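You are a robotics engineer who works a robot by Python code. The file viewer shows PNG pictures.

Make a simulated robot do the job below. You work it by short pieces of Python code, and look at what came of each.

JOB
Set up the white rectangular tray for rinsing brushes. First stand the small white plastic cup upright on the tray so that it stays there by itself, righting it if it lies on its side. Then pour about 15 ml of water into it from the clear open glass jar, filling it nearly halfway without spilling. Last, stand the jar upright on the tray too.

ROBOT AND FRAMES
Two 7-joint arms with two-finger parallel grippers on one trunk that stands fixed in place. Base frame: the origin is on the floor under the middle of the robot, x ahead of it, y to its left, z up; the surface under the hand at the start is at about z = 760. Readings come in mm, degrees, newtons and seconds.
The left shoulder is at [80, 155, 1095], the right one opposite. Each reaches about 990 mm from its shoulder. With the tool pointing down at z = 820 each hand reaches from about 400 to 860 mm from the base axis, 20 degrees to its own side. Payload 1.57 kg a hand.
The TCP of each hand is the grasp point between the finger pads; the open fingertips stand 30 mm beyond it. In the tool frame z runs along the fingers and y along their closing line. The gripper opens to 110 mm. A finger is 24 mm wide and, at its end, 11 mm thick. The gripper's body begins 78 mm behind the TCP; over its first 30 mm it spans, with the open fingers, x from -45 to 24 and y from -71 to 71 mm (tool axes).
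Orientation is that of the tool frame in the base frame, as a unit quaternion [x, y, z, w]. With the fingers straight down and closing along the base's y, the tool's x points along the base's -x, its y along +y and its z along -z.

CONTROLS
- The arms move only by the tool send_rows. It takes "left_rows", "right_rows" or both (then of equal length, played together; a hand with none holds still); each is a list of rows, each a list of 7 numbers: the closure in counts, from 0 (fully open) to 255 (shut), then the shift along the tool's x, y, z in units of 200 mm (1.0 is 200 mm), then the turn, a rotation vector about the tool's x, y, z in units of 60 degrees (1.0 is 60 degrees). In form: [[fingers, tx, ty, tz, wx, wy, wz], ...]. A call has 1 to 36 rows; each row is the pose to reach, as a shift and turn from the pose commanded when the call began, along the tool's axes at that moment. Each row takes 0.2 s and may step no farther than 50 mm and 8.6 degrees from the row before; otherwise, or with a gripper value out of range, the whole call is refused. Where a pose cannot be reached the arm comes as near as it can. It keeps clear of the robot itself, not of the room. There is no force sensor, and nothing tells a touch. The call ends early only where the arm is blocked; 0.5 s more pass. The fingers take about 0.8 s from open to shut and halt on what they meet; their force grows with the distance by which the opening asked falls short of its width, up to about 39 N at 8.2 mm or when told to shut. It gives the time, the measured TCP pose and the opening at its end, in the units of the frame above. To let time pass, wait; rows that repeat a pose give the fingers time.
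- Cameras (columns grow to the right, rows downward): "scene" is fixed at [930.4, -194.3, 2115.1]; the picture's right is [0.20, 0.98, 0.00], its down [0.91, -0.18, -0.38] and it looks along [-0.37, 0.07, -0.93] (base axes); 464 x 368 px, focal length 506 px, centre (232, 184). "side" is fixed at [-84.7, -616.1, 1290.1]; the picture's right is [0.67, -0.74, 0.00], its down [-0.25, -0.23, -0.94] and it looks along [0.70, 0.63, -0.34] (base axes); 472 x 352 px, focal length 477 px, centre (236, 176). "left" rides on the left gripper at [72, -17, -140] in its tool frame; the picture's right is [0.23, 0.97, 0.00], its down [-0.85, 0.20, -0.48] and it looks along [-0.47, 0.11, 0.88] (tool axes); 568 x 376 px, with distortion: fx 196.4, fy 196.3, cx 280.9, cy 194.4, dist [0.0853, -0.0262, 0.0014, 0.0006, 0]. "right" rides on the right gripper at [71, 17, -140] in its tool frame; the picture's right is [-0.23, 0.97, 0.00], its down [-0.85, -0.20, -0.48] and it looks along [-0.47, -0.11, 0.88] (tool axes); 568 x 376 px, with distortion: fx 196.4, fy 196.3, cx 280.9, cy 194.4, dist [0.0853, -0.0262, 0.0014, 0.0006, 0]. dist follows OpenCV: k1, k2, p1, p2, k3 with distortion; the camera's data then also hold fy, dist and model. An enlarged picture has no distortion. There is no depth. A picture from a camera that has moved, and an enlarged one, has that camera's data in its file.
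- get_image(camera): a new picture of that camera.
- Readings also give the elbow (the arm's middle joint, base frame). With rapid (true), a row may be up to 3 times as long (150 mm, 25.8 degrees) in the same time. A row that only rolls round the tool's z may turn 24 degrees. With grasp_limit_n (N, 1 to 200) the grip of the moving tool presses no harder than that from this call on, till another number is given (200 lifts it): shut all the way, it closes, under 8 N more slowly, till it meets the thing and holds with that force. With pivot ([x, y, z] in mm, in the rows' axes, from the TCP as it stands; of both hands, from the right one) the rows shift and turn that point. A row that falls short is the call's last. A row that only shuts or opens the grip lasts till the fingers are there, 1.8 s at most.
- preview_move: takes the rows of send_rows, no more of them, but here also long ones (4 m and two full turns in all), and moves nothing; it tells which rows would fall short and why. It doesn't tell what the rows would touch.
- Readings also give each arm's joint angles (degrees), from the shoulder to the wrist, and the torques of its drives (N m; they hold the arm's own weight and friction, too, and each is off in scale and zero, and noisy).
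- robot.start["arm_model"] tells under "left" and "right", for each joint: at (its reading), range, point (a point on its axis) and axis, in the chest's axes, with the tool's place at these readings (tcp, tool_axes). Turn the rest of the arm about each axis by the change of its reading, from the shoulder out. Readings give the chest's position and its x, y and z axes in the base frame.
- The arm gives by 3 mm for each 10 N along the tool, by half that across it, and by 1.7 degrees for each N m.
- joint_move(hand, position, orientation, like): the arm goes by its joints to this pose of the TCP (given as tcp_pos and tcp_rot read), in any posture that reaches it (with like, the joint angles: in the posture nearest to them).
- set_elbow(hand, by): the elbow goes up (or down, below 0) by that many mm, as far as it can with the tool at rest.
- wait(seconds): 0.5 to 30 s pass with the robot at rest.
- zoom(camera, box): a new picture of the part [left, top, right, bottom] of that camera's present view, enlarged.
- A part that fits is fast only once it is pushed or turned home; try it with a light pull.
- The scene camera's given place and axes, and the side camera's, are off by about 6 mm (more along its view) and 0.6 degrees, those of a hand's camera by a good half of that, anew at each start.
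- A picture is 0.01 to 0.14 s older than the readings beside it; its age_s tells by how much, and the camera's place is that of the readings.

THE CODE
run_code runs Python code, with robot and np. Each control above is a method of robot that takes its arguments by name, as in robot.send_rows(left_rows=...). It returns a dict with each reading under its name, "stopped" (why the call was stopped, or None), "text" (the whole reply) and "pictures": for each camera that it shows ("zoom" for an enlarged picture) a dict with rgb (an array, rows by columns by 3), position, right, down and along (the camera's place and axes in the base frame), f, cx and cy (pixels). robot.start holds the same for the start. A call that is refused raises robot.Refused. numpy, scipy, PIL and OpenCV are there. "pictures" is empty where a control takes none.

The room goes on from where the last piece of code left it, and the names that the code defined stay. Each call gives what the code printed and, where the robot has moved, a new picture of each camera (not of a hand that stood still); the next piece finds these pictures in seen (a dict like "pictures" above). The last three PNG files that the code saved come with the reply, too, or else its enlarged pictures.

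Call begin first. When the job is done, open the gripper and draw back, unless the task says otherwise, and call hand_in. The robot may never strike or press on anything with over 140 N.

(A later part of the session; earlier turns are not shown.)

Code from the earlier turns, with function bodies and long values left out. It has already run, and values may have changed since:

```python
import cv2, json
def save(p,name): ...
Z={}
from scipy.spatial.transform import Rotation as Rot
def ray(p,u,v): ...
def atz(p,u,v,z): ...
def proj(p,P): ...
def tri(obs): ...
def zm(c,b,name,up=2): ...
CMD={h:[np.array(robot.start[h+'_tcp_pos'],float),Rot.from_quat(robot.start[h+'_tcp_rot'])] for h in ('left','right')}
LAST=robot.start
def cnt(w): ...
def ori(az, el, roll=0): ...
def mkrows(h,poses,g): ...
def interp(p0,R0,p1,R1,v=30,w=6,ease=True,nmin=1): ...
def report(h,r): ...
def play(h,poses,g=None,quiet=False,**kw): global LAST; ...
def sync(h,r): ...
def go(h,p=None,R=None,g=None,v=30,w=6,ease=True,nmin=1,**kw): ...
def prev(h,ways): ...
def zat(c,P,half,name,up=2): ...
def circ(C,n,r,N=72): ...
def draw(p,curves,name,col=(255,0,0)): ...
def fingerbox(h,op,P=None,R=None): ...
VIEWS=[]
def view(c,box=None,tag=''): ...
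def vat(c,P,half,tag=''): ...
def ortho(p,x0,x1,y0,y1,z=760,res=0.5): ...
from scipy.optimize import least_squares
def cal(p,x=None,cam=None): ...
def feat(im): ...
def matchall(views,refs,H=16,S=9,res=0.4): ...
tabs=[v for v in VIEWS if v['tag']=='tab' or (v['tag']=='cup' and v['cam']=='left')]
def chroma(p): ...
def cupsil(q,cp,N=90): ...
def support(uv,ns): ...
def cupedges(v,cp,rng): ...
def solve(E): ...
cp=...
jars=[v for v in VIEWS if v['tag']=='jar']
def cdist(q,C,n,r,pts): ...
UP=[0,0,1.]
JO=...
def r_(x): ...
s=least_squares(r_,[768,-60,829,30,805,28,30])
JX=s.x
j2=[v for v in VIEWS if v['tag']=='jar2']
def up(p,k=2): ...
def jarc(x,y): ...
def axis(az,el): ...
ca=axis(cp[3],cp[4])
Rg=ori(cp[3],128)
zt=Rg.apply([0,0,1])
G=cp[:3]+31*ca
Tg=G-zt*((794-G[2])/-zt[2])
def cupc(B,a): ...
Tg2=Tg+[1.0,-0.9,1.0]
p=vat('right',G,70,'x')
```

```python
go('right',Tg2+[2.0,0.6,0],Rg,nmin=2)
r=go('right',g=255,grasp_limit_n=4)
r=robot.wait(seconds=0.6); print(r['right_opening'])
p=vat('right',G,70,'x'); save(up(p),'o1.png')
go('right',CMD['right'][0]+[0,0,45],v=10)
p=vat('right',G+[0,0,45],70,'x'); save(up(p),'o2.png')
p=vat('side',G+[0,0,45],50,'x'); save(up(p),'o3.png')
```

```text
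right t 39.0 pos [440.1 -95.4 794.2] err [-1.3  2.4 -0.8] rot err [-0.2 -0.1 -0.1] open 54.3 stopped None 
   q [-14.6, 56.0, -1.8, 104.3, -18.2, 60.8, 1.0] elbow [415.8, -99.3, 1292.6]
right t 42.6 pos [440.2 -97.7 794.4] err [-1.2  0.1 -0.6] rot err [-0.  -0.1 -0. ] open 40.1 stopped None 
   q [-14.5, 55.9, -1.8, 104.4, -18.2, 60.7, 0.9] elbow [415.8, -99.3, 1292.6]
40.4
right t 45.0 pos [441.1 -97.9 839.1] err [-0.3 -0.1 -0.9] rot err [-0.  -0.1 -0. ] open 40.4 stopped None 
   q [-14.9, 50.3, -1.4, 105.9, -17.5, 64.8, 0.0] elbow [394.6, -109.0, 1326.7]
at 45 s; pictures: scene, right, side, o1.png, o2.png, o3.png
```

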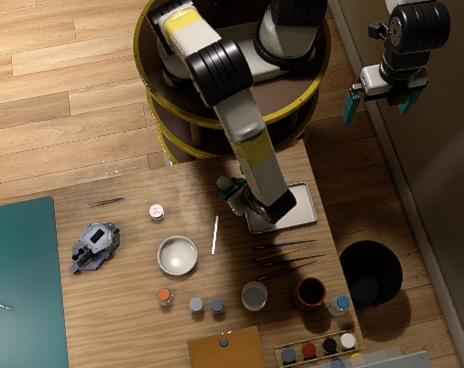

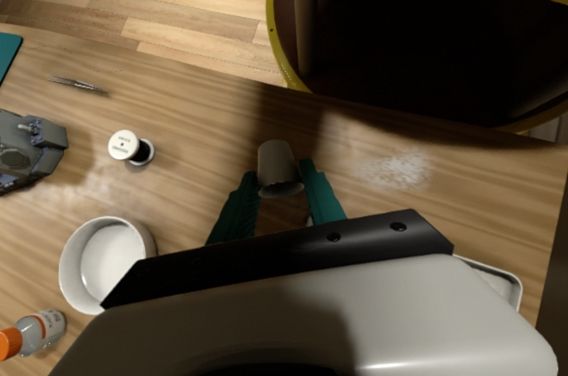

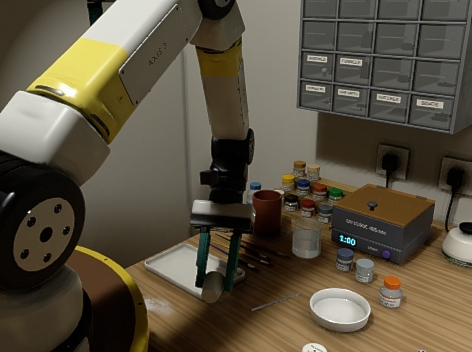

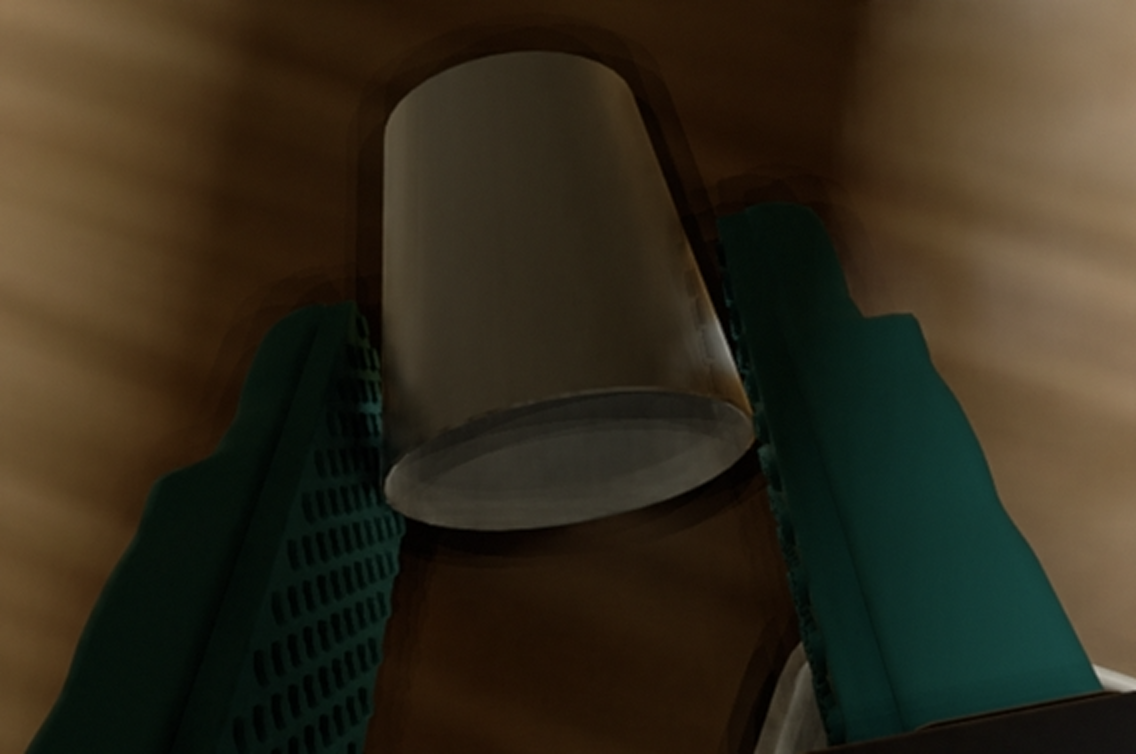

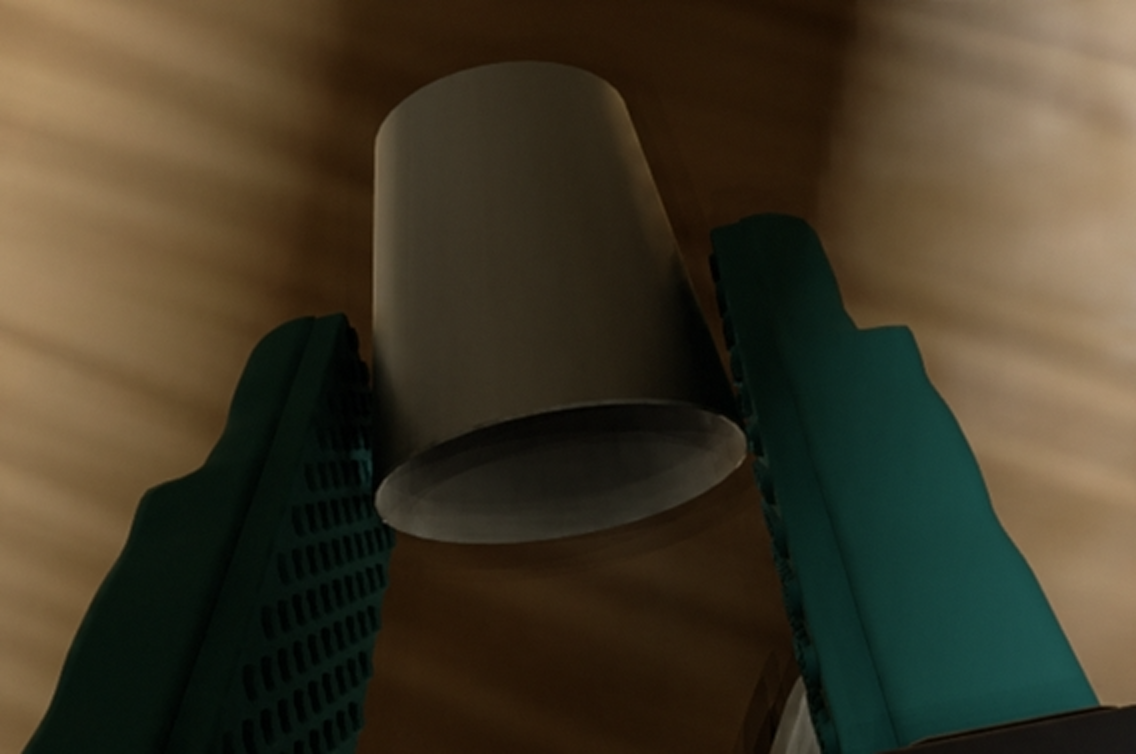

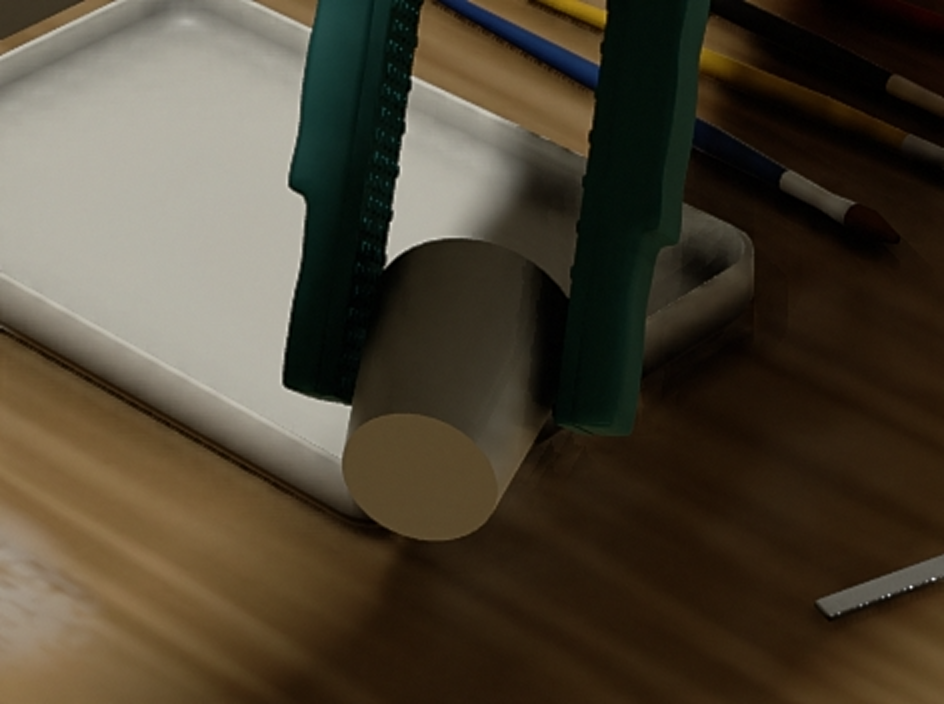

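```python
rr=cal(dict(Z['r1'],cam='right'))
print('tray corners',[atz(rr,u,v,773) for u,v in [(449,292),(993,166),(962,494),(460,603)]])
print('tray',tri([(cal(tabs[0]),170,88),(cal(tabs[1]),221,245)]),tri([(cal(tabs[0]),313,137),(cal(tabs[1]),171,109)]),tri([(cal(tabs[0]),188,163),(cal(tabs[1]),323,180)]))
cB=Rg.inv().apply(cp[:3]-np.array([440.5,-97.5,794.3])); cA=Rg.inv().apply(ca); print(cB,cA*100)
Rp=ori(55,47); print(Rp.apply(cA)*100)
CUP=np.array([499,58,762.])
Tp=CUP-Rp.apply(cB); print(Tp)
prev('right',[([480,-50,880],ori(40,95)),(Tp+[0,0,50],Rp),(Tp,Rp)])
go('right',[480,-50,880],ori(40,95),v=20,w=5)
go('right',Tp+[0,0,45],Rp,v=20,w=5)
```

```text
tray corners [array([440.8, -68. , 773. ]), array([444.6, 119.1, 773. ]), array([558. , 120.1, 773. ]), array([555.2, -69.8, 773. ])]
tray (array([442.3, -65.1, 771.7]), [0.2, 0.2]) (array([559.2, 117.8, 773. ]), [0.7, 0.7]) (array([558.5, -65.1, 773.7]), [0.7, 0.7])
[22.4  1.1 42.9] [-68.2  -0.  -73.1]
[ -0.  -0. 100.]
[492.5  46.8 808.7]
every row is in reach
right t 47.5 pos [479.8 -49.7 878.7] err [-0.2  0.3 -1.3] rot err [ 0.3 -0.1  0. ] open 40.4 stopped None 
   q [-13.8, 33.2, 3.0, 121.6, -22.2, 34.2, -4.0] elbow [320.8, -142.4, 1410.3]
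right t 51.3 pos [492.5  46.  853.1] err [ 0.  -0.8 -0.6] rot err [-0.  -0.2  0.2] open 40.4 stopped None 
   q [-1.3, 40.7, 9.4, 140.3, -31.7, -33.0, -18.8] elbow [365.8, -188.1, 1365.4]
at 51 s; pictures: scene, right, side
```

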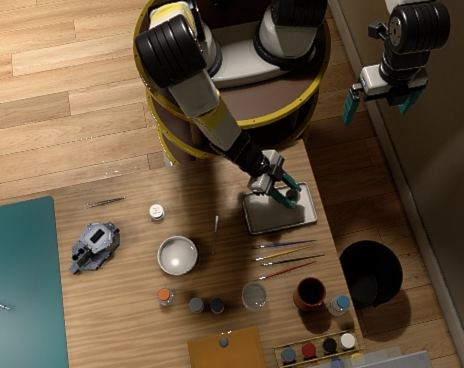

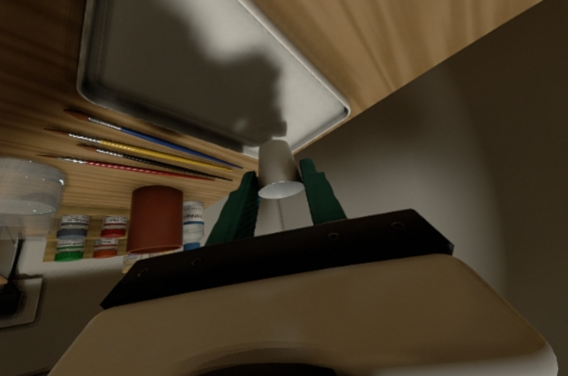

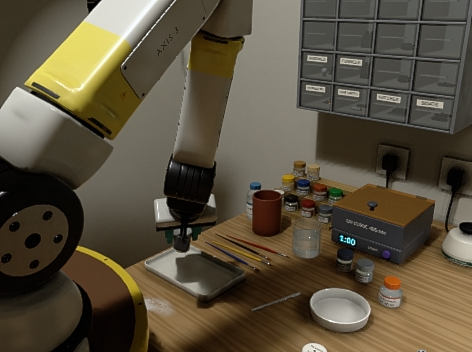

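```python
def lookpose(target,az,el,dist,roll_hint,off=8):
    # left camera at az/el/dist from the target; line of sight 'off' degrees from tool z toward the fingers; tool x as near as can be to roll_hint
    d=-axis(az,el); C=np.array(target)-d*dist
    x=np.array(roll_hint,float); x-=d*(x@d); x/=np.linalg.norm(x); y=np.cross(d,x)
    R=Rot.from_matrix(np.array([x,y,d]).T)*Rot.from_euler('y',off,degrees=True)
    return C-R.apply([72,-17,-140]),R
pl,Rl=lookpose([499,58,785],100,40,340,[-1,0,0]); print(pl,Rl.apply([0,0,1])*100,pl-243*Rl.apply([0,0,1]))
prev('left',[([500,250,1050],Rl),(pl,Rl)])
go('left',[500,250,1050],Rl,g=0); go('left',pl,Rl)
go('right',Tp+[0,0,6],Rp,v=10)
robot.wait(seconds=0.6)
def heldcup():
    r=robot.wait(seconds=0.5); P=np.array(r['right_tcp_pos']);R=Rot.from_quat(r['right_tcp_rot']); return P+R.apply(cB),R.apply(cA)
B,A=heldcup(); print(B,A*100)
p=vat('left',B+[0,0,20],48,'x'); draw(up(cal(p)),cupc(B,A),'o1')
p=vat('right',B+[0,0,15],60,'x'); draw(up(cal(p)),cupc(B,A),'o2')
```

```text
[524.9 218.6 899.5] [ -0.6 -76.1 -64.9] [ 526.4  403.6 1057.1]
every row is in reach
left t 54.3 pos [ 499.4  251.5 1050.9] err [-0.6  1.5  0.9] rot err [0. 0. 0.] open 109.9 stopped None 
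   q [21.0, 24.3, -13.8, 104.4, 38.1, 81.2, -51.0] elbow [259.3, 285.5, 1421.2]
left t 56.2 pos [524.9 220.7 899.4] err [-0.   2.1 -0.1] rot err [ 0.   0.1 -0. ] open 109.9 stopped None 
   q [21.4, 41.1, -11.0, 105.6, 45.0, 67.1, -62.1] elbow [347.5, 305.8, 1345.1]
right t 57.7 pos [491.8  47.1 814.6] err [-0.7  0.3 -0.1] rot err [-0.1 -0.2  0.1] open 40.4 stopped None 
   q [-2.2, 47.4, 7.0, 138.7, -30.5, -37.9, -22.2] elbow [394.0, -176.0, 1331.6]
[498.4  58.1 768. ] [ -0.5   0.  100. ]
at 59 s; pictures: scene, right, left, side, o1.png, o2.png
```

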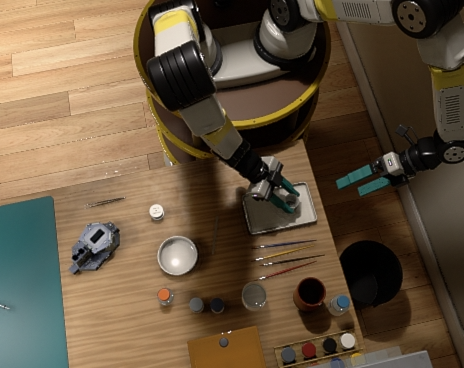

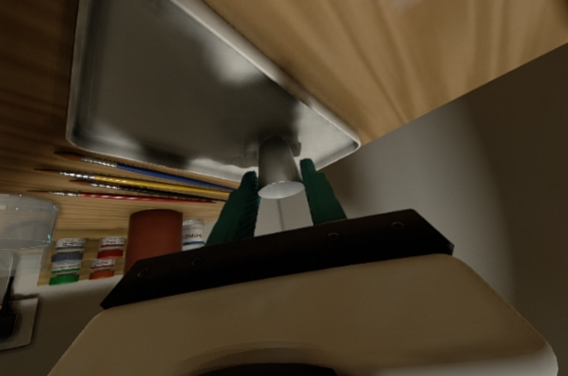

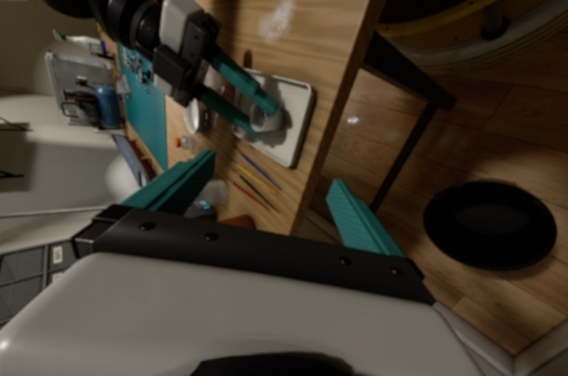

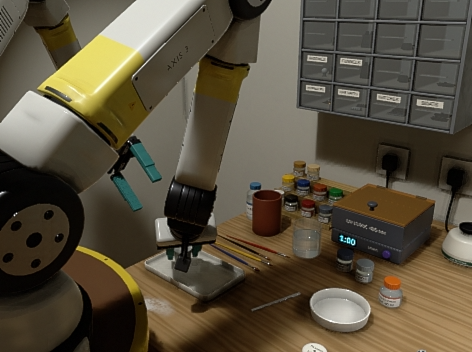

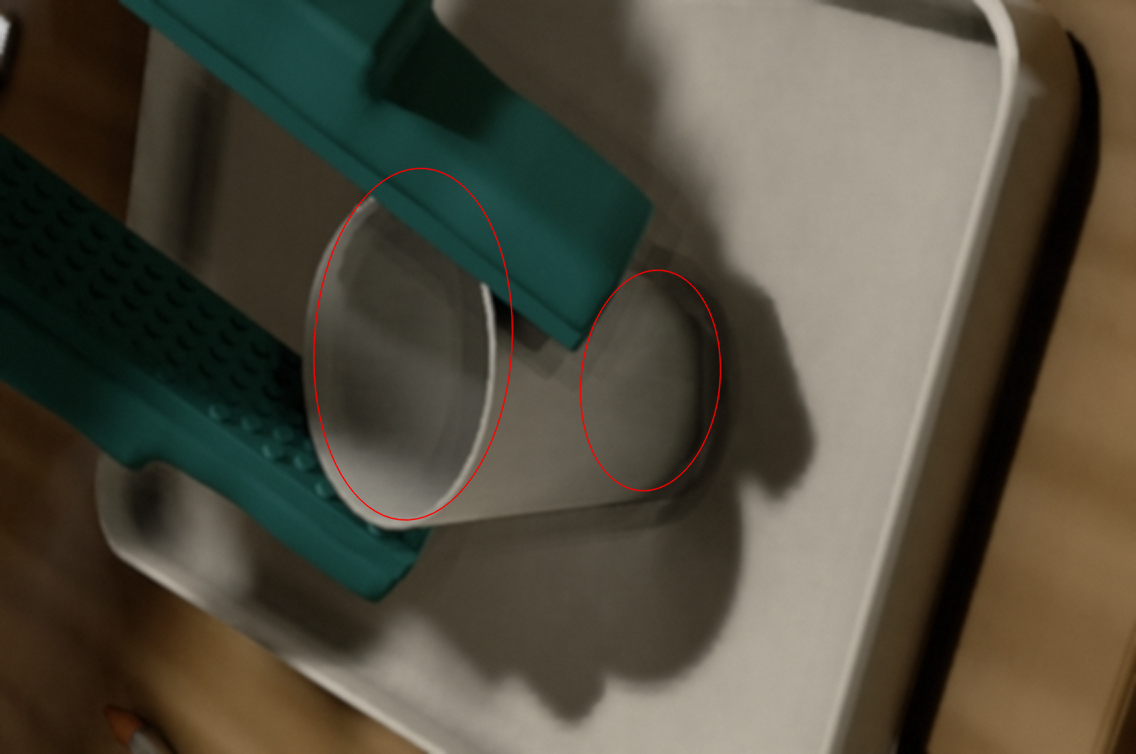

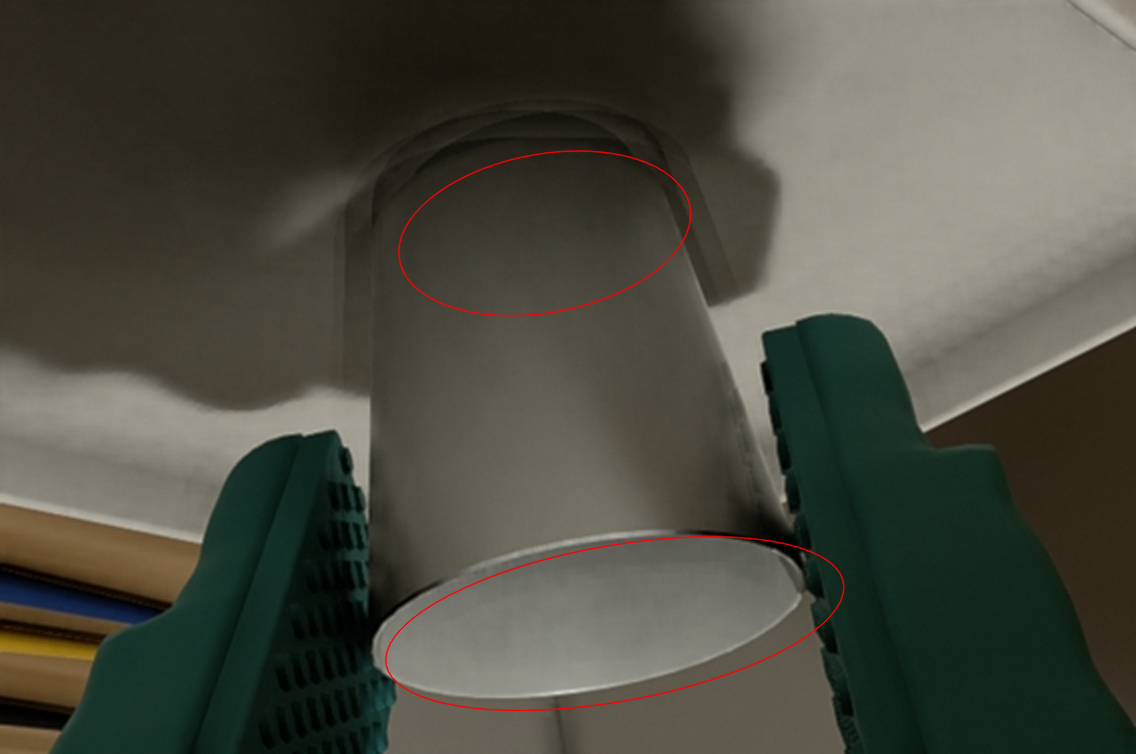

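```python
box=[226,122,322,186]
ims=[view('right',[222,128,342,208],'x')['rgb']]
for dz in (3,1,-0.5):
    go('right',Tp+[0,0,dz],Rp,nmin=3); robot.wait(seconds=0.5)
    ims.append(view('right',[222,128,342,208],'x')['rgb']); print(LAST['right_joint torques'])
save(np.clip(np.vstack([np.hstack(ims[:2]),np.hstack(ims[2:])])*1.6,0,255).astype(np.uint8),'o1.png')
for im in ims:
    g=im.astype(float).mean(2)[:,270:300].mean(1); j=np.argmax(np.gradient(g)[200:300])+200; k=np.argmin(np.gradient(g)[290:370])+290; print(j,k)
p=vat('left',B+[0,0,15],48,'x'); save(up(p),'o2.png')
```

```text
right t 59.7 pos [492.4  47.1 812.4] err [-0.1  0.3  0.7] rot err [ 0.1 -0.2  0.1] open 40.4 stopped None 
   q [-2.2, 47.9, 6.9, 138.5, -30.4, -38.3, -22.4] elbow [396.8, -175.2, 1328.6]
[-4.42, -19.75, 2.17, -0.11, -0.23, -0.42, -0.02]
right t 61.0 pos [492.   47.2 812.1] err [-0.5  0.4  2.4] rot err [ 0.1 -0.2  0.1] open 40.5 stopped None 
   q [-2.2, 48.0, 6.9, 138.6, -30.3, -38.4, -22.5] elbow [399.5, -174.6, 1328.8]
[-4.61, -18.76, 2.34, -0.11, -0.18, -0.04, -0.01]
right t 62.6 pos [492.   46.7 808.4] err [-0.5 -0.1  0.2] rot err [ 0.  -0.3  0.1] open 40.6 stopped None 
   q [-2.1, 48.5, 6.8, 138.5, -30.4, -38.9, -22.7] elbow [397.5, -174.4, 1324.3]
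[-3.9, -18.56, 1.79, 0.25, -0.11, 0.0, -0.03]
249 328
249 329
250 330
265 342
at 63 s; pictures: scene, right, side, o1.png, o2.png
```

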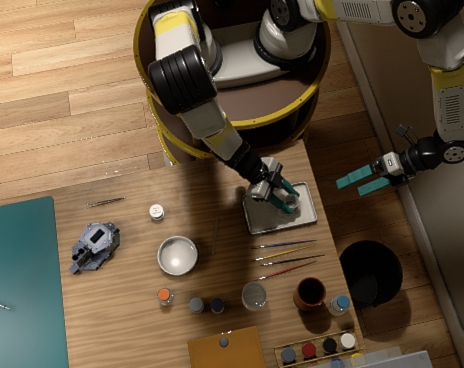

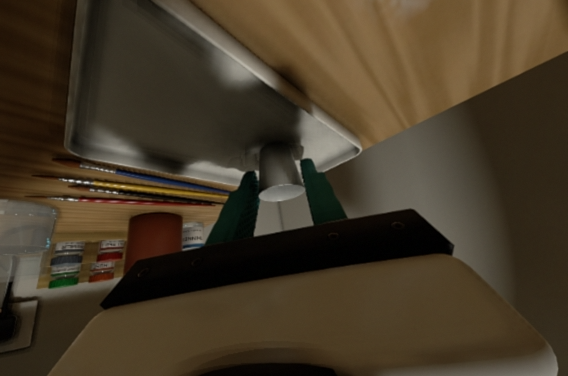

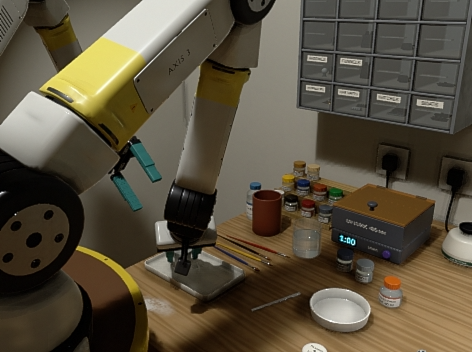

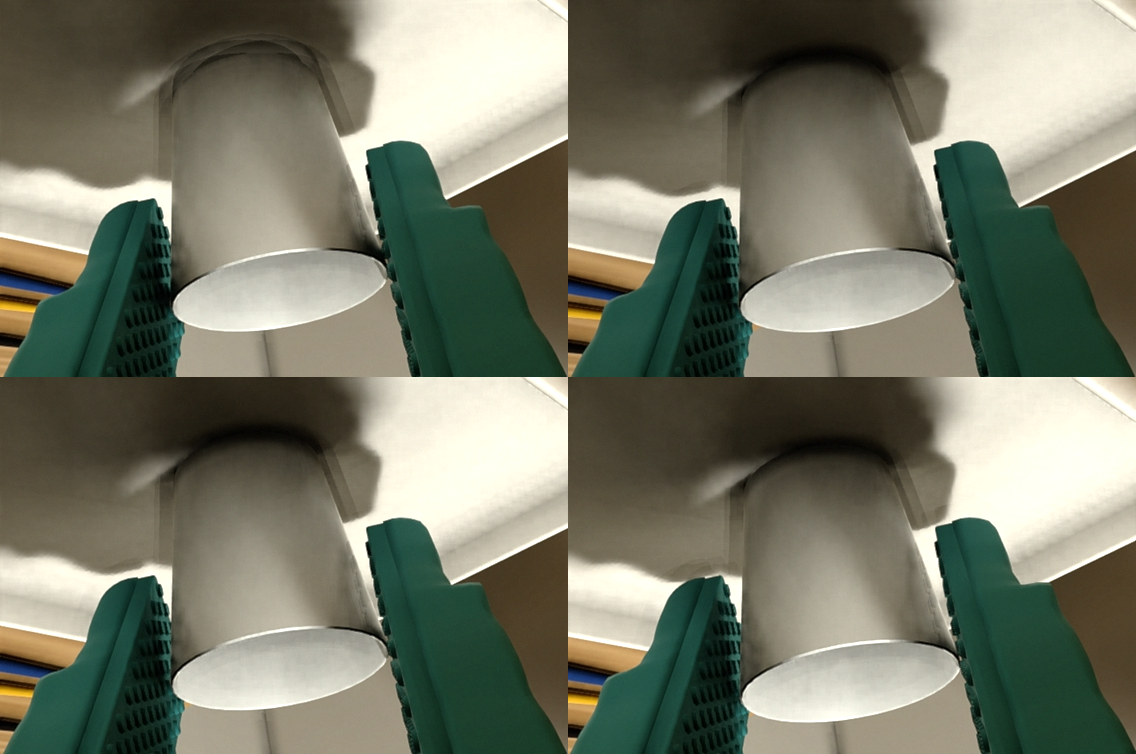

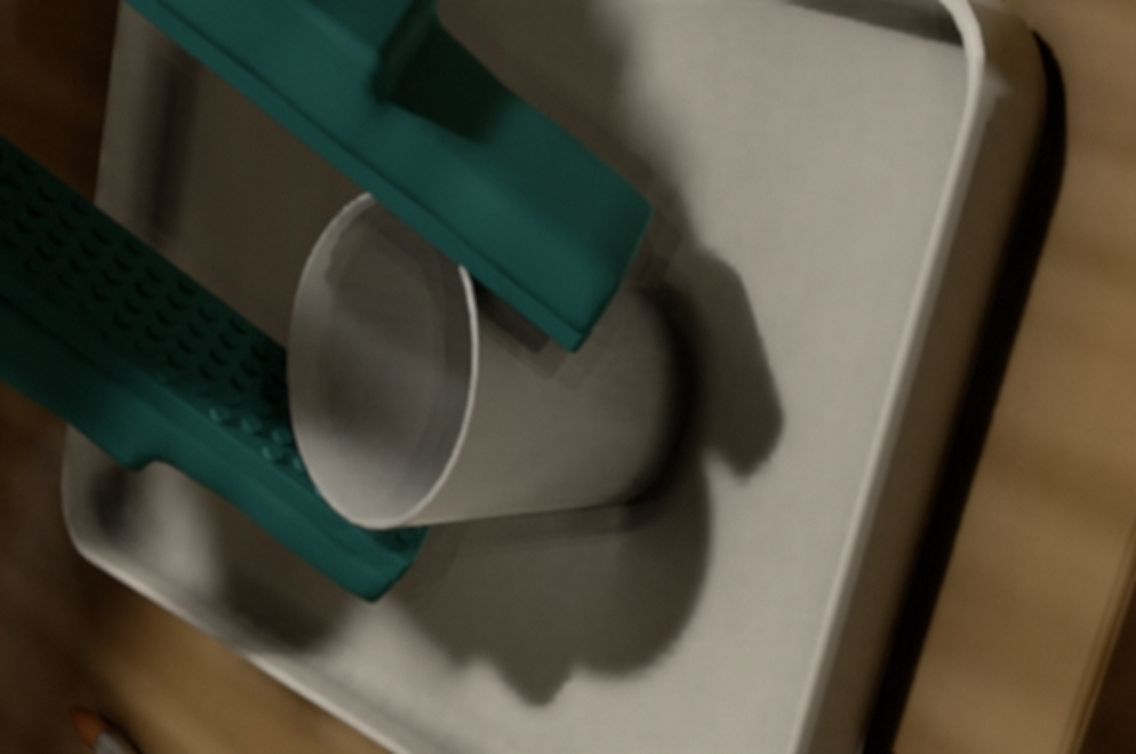

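```python
go('right',Tp+[0,0,1],Rp,nmin=2)
go('right',g=cnt(48)); go('right',g=cnt(66)); robot.wait(seconds=0.5)
ztp=Rp.apply([0,0,1])
go('right',Tp-ztp*50+[0,0,15],Rp,v=12)
p=vat('right',CUP+[0,0,22],48,'cup2'); save(up(p),'o1.png')
p=vat('left',CUP+[0,0,22],48,'cup2'); save(up(p),'o2.png')
go('right',[560,-90,930],ori(45,60),g=0)
p=vat('side',CUP+[0,0,22],40,'cup2'); save(up(p),'o3.png')
p=vat('scene',CUP+[0,0,22],40,'cup2')
```

```text
right t 64.7 pos [492.1  46.8 809.2] err [-0.4  0.  -0.5] rot err [-0.  -0.2  0.2] open 40.6 stopped None 
   q [-2.1, 48.2, 6.9, 138.4, -30.5, -38.3, -22.5] elbow [396.2, -178.9, 1326.7]
right t 65.5 pos [491.7  46.8 809.7] err [-0.8  0.   0. ] rot err [-0.1 -0.1  0. ] open 47.4 stopped None 
   q [-2.2, 48.1, 6.9, 138.5, -30.4, -38.2, -22.5] elbow [396.9, -173.2, 1326.4]
right t 66.7 pos [491.   46.1 810.1] err [-1.5 -0.7  0.4] rot err [-0.1 -0.1  0. ] open 65.4 stopped None 
   q [-2.1, 48.0, 6.9, 138.5, -30.4, -38.1, -22.4] elbow [396.7, -174.2, 1327.6]
right t 69.2 pos [472.7  19.9 859.9] err [-0.2  1.  -0.3] rot err [-0.1  0.1  0.2] open 65.4 stopped None 
   q [2.5, 37.9, 8.9, 144.5, -35.3, -34.0, -19.0] elbow [350.5, -208.7, 1377.2]
right t 71.2 pos [560.5 -89.7 931.5] err [0.5 0.3 1.5] rot err [ 0.2 -0.1  0.2] open 110.0 stopped None 
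   q [39.8, 32.1, 45.4, 128.4, -53.0, 10.7, 0.6] elbow [272.4, -331.4, 1387.7]
at 71 s; pictures: scene, right, side, o1.png, o2.png, o3.png
```

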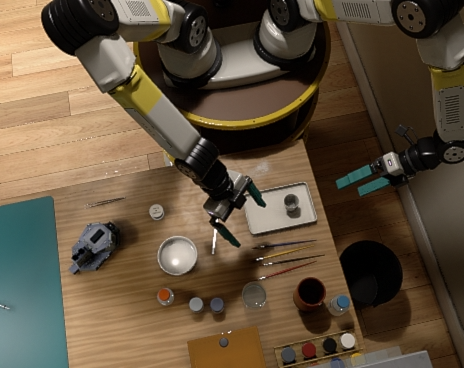

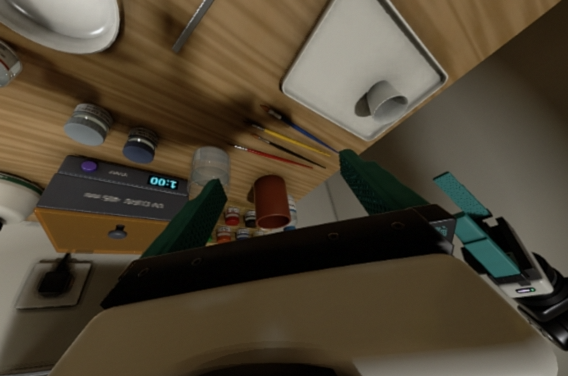

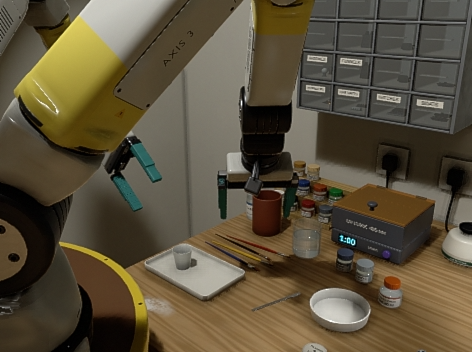

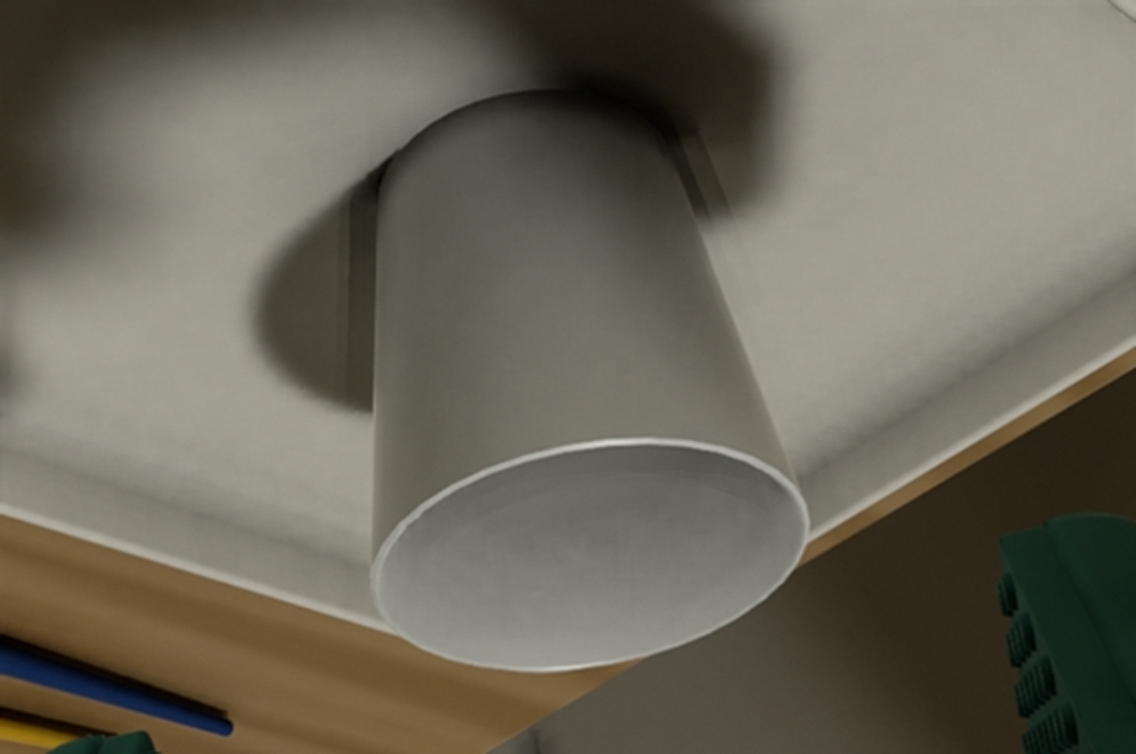

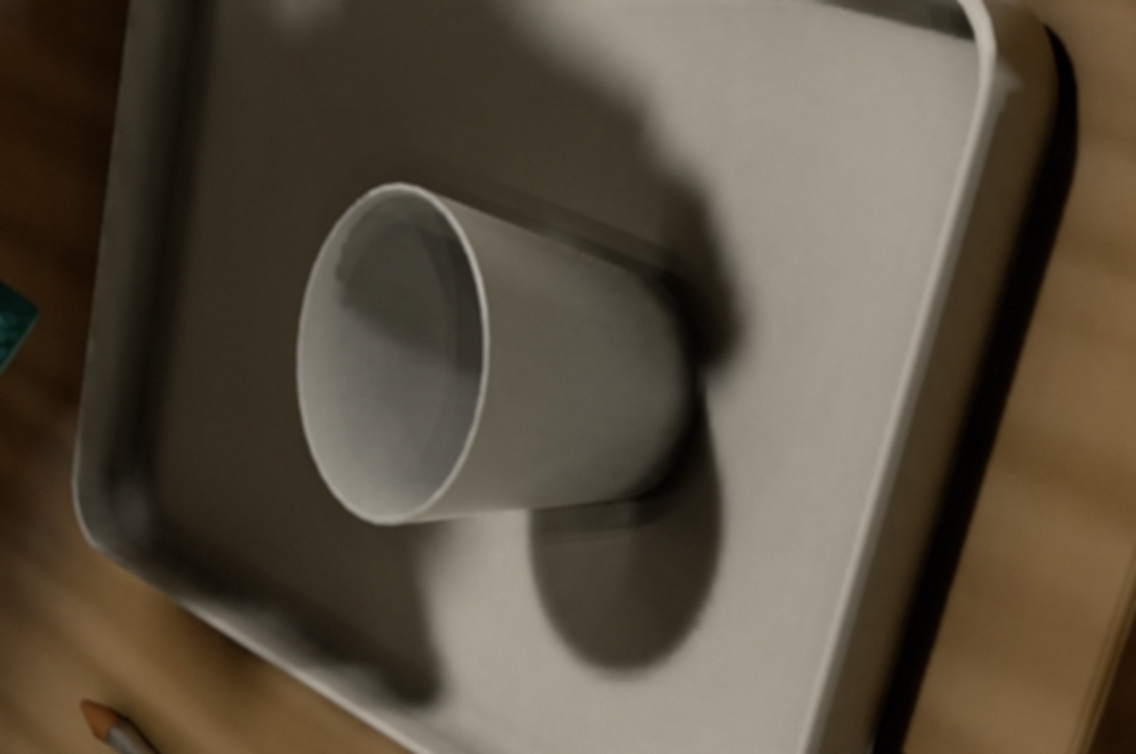

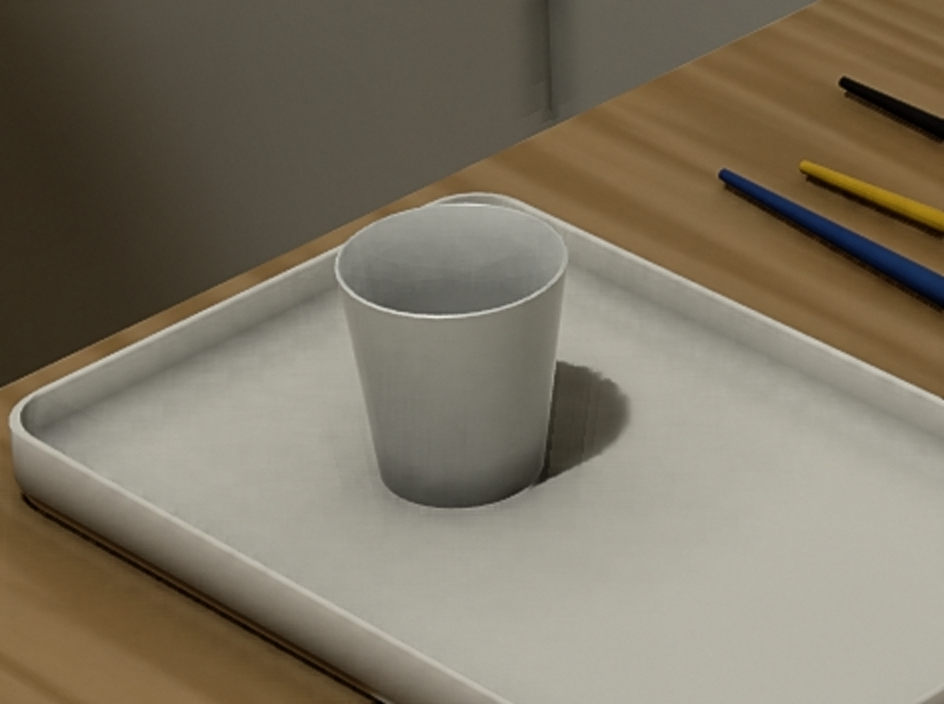

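```python
c2=[up(v) for v in VIEWS if v['tag']=='cup2']
CO=[(0,'rim',[(370,582),(810,522),(630,438),(550,672),(470,472),(720,628)]),(0,'b',[(540,90),(430,124),(640,113)]),
(1,'rim',[(297,360),(490,345),(398,183),(388,524)]),(1,'b',[(690,380),(660,480)]),(2,'rim',[(335,263),(568,258),(452,203),(450,319)]),(2,'b',[(460,508),(400,496),(520,493)])]
def r_(x):
    r=[]
    for i,k,pts in CO:
        z,rad={'rim':(x[2],x[3]),'b':(x[4],x[5])}[k]; r+=list(cdist(cal(c2[i]),[x[0],x[1],z],UP,rad,pts))
    return np.array(r)
s=least_squares(r_,[499,58,806,21,764,15]); print(s.x,s.fun); CX=s.x
pl,Rl=lookpose([CX[0],CX[1],795],95,58,330,[-1,0,0]); print(pl,Rl.apply([0,0,1])*100,pl-243*Rl.apply([0,0,1]))
go('left',pl,Rl)
p=vat('left',[CX[0],CX[1],795],48,'cup3'); draw(up(cal(p)),[circ([CX[0],CX[1],CX[2]],UP,CX[3])],'o1')
go('right',[670,-150,900],ori(40,55)); robot.wait(seconds=1)
p=vat('right',[728,-102,795],65,'jar3'); draw(up(cal(p)),jarc(728,-101),'o2')
p=vat('scene',[728,-102,795],40,'jar3'); draw(up(cal(p)),jarc(728,-101),'o3')
```

```text
[499.3  55.4 806.4  20.8 765.3  15.5] [-0.7  0.4  0.3  0.1  0.4  0.2  0.2 -0.2  0.3  0.6 -0.6 -1.   1.1 -1.7
  0.3  0.5 -0.9 -0.3  0.6  0.5  0.5  0.2]
[542.7 166.9 941.8] [ -9.3 -52.6 -84.5] [ 565.3  294.7 1147.2]
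left t 72.6 pos [543.7 168.7 941.9] err [1.  1.8 0.1] rot err [-0.1 -0.1  0. ] open 109.9 stopped None 
   q [3.2, 33.0, -15.7, 106.7, 33.7, 58.9, -40.7] elbow [321.3, 225.1, 1393.7]
right t 75.1 pos [ 670.7 -148.9  900.2] err [0.7 1.1 0.2] rot err [ 0.1 -0.1  0.3] open 110.0 stopped None 
   q [44.1, 47.2, 46.7, 110.3, -54.4, 15.1, -6.7] elbow [318.1, -382.8, 1308.6]
at 76 s; pictures: scene, right, left, side, o1.png, o2.png, o3.png
```

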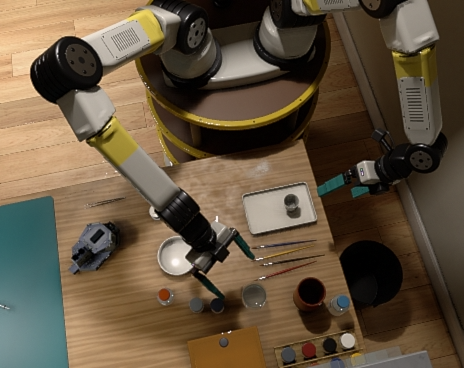

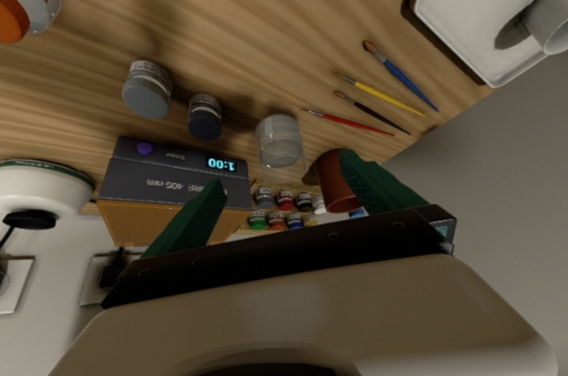

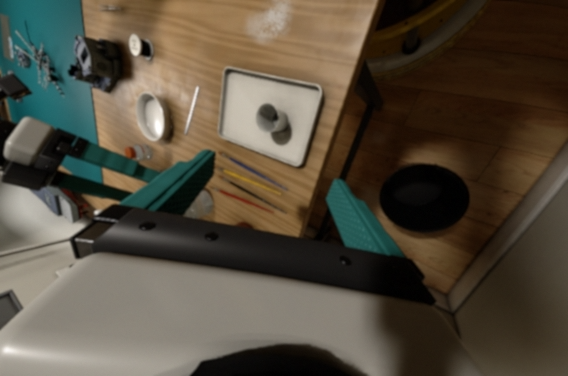

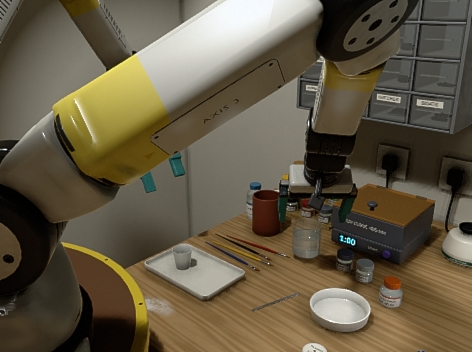

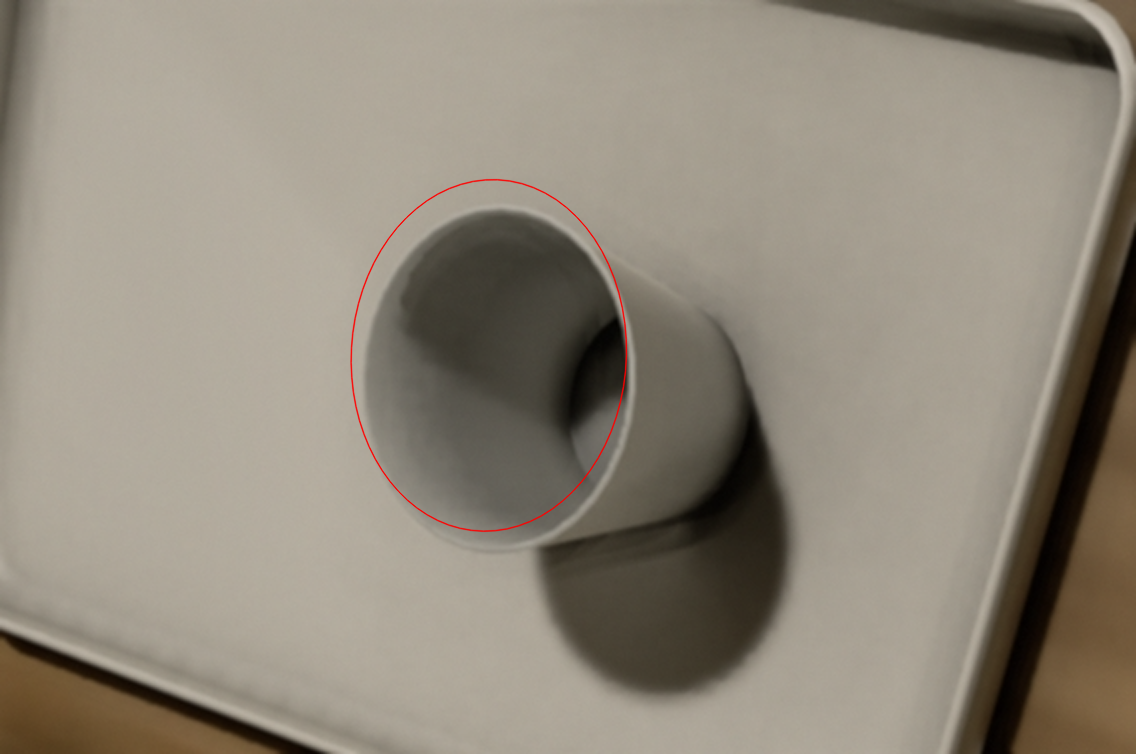

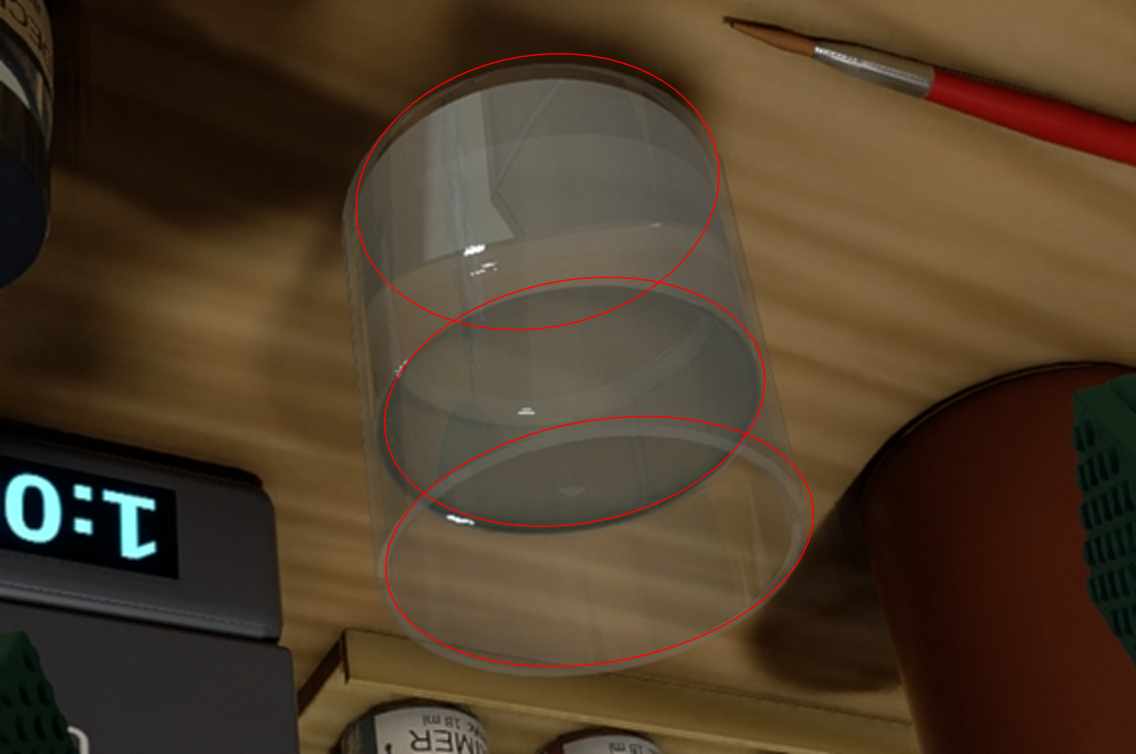

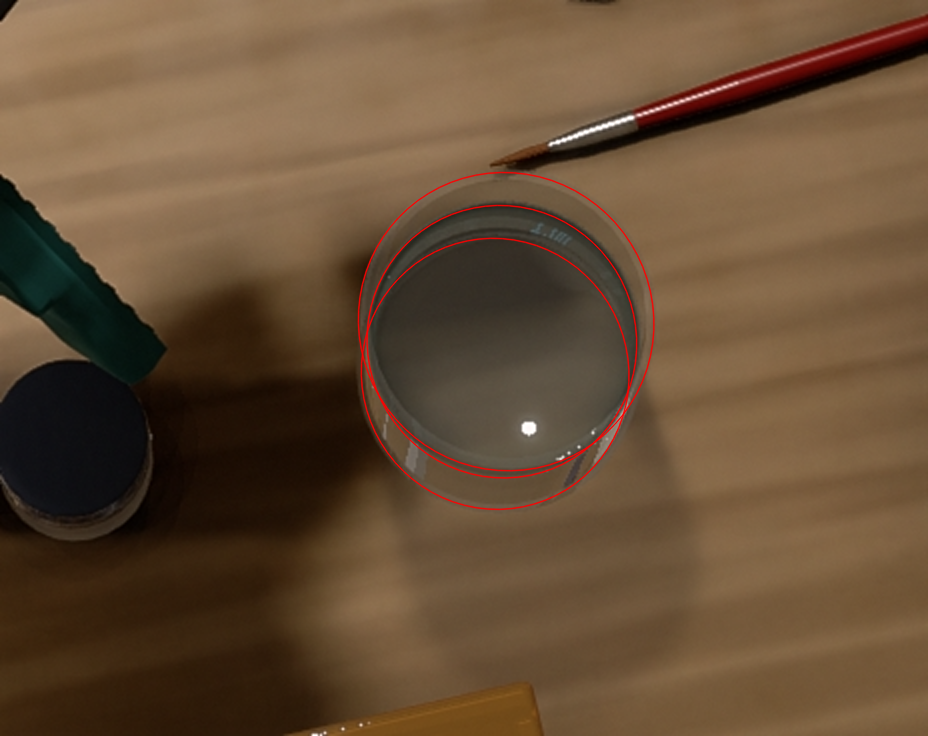

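```python
JAR=np.array([728.8,-101.3,759.7]); Rj=ori(28,45); zj=Rj.apply([0,0,1]); Tj=JAR+[0,0,43]
prev('right',[(Tj-zj*70,Rj),(Tj,Rj),(Tj+[0,0,60],Rj),([600,-40,880],ori(75,45)),([535,-5,880],ori(120,45)),([525,12,835],ori(120,92)),([535,-5,880],ori(120,45)),([500,-15,860],ori(80,45)),([500,-15,807],ori(80,45))])
go('right',Tj-zj*75,Rj,g=cnt(100),v=15,w=4); robot.wait(seconds=1.5)
p=vat('right',JAR+[0,0,35],85,'jar3'); draw(up(cal(p)),jarc(*JAR[:2]),'o1')
p=vat('scene',JAR+[0,0,35],50,'jar3'); draw(up(cal(p)),jarc(*JAR[:2])+fingerbox('right',100,Tj,Rj),'o2')
```

```text
every row is in reach
right t 78.1 pos [ 680.4 -124.4  855.3] err [-1.6  1.8 -0.4] rot err [-0.1  0.2  0. ] open 103.1 stopped None 
   q [11.5, 43.4, 4.7, 117.0, -40.9, -23.2, 3.1] elbow [372.8, -250.5, 1341.4]
at 80 s; pictures: scene, right, side, o1.png, o2.png
```

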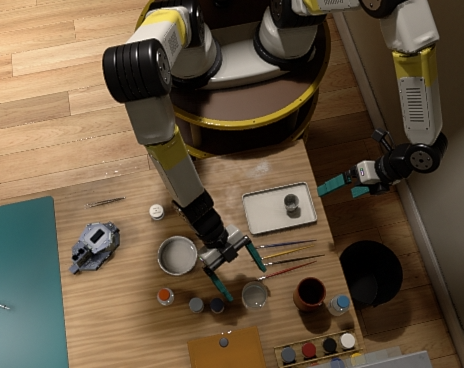

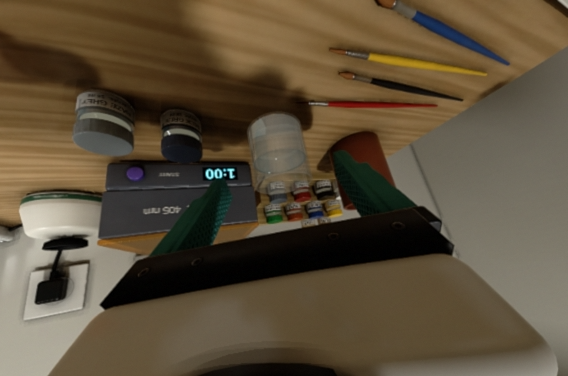

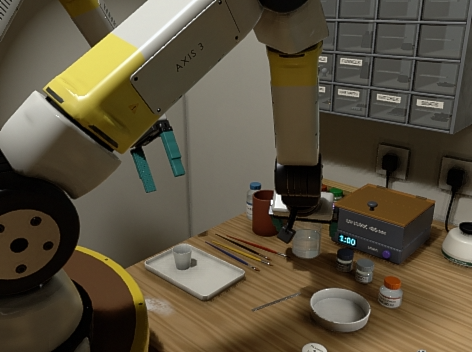

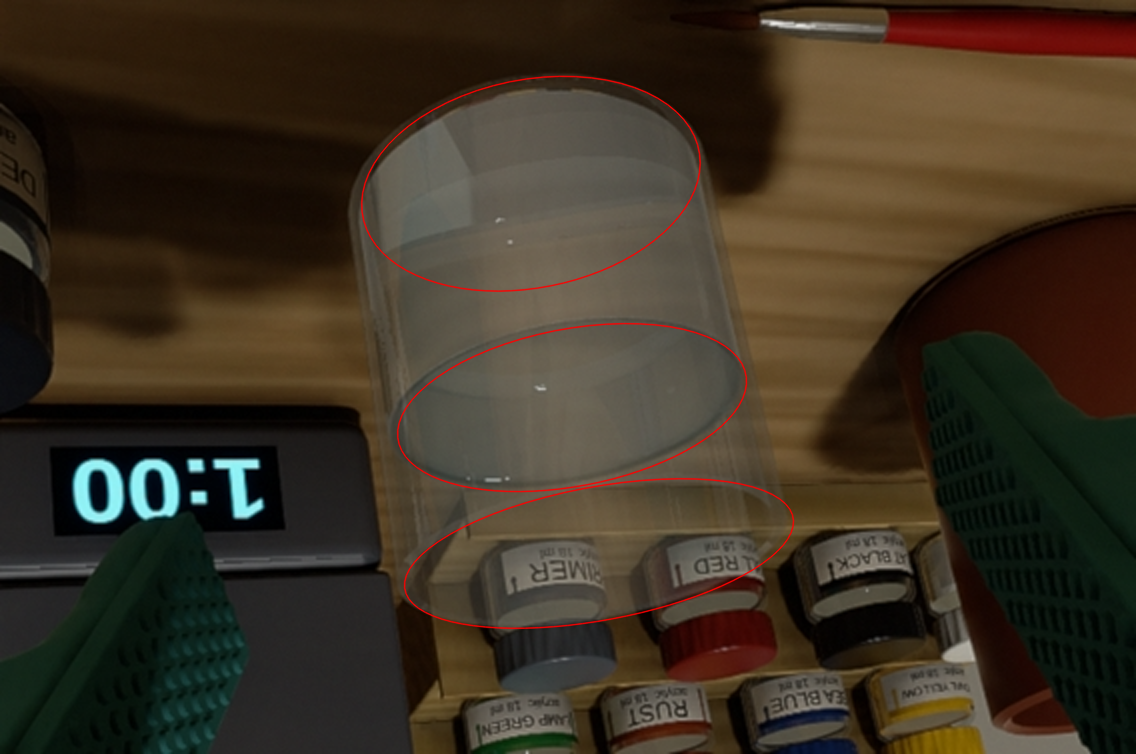

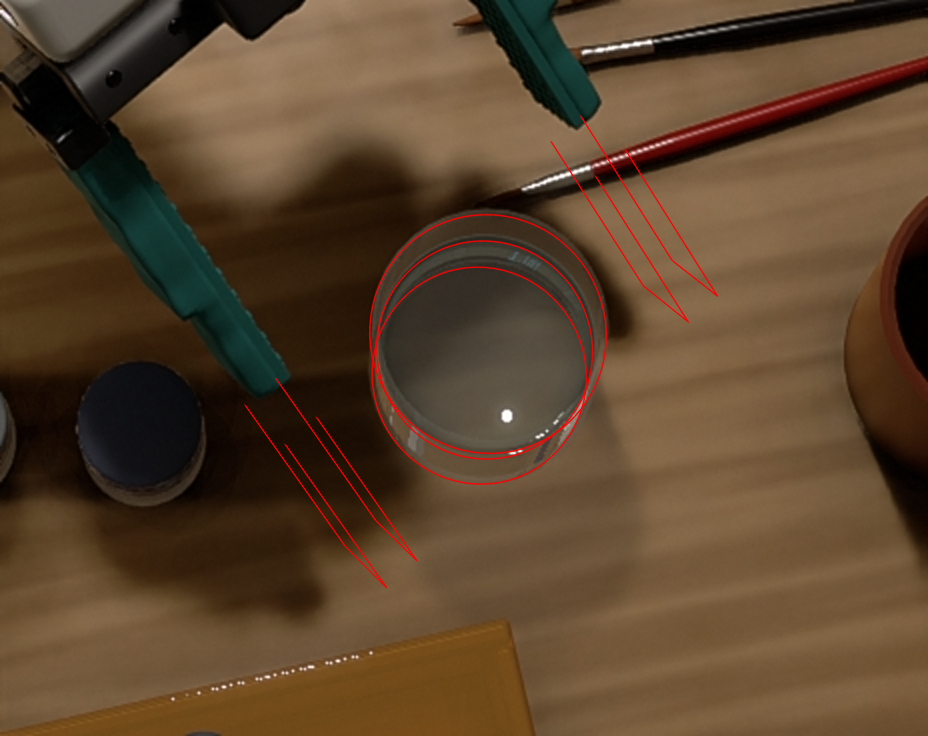

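```python
Tj=JAR+[0.3,-0.6,43]
go('right',Tj,Rj,g=cnt(88),v=10); robot.wait(seconds=1)
p=vat('right',JAR+[0,0,35],100,'jar3'); draw(up(cal(p)),jarc(*JAR[:2]),'o1')
p=vat('scene',JAR+[0,0,35],50,'jar3'); draw(up(cal(p)),jarc(*JAR[:2]),'o2')
```

```text
right t 82.3 pos [730.  -99.7 802.5] err [ 0.9  2.2 -0.2] rot err [-0.   0.1  0.2] open 87.8 stopped None 
   q [8.2, 53.8, 4.0, 106.0, -38.2, -22.3, 2.3] elbow [417.1, -232.1, 1286.9]
at 83 s; pictures: scene, right, side, o1.png, o2.png
```

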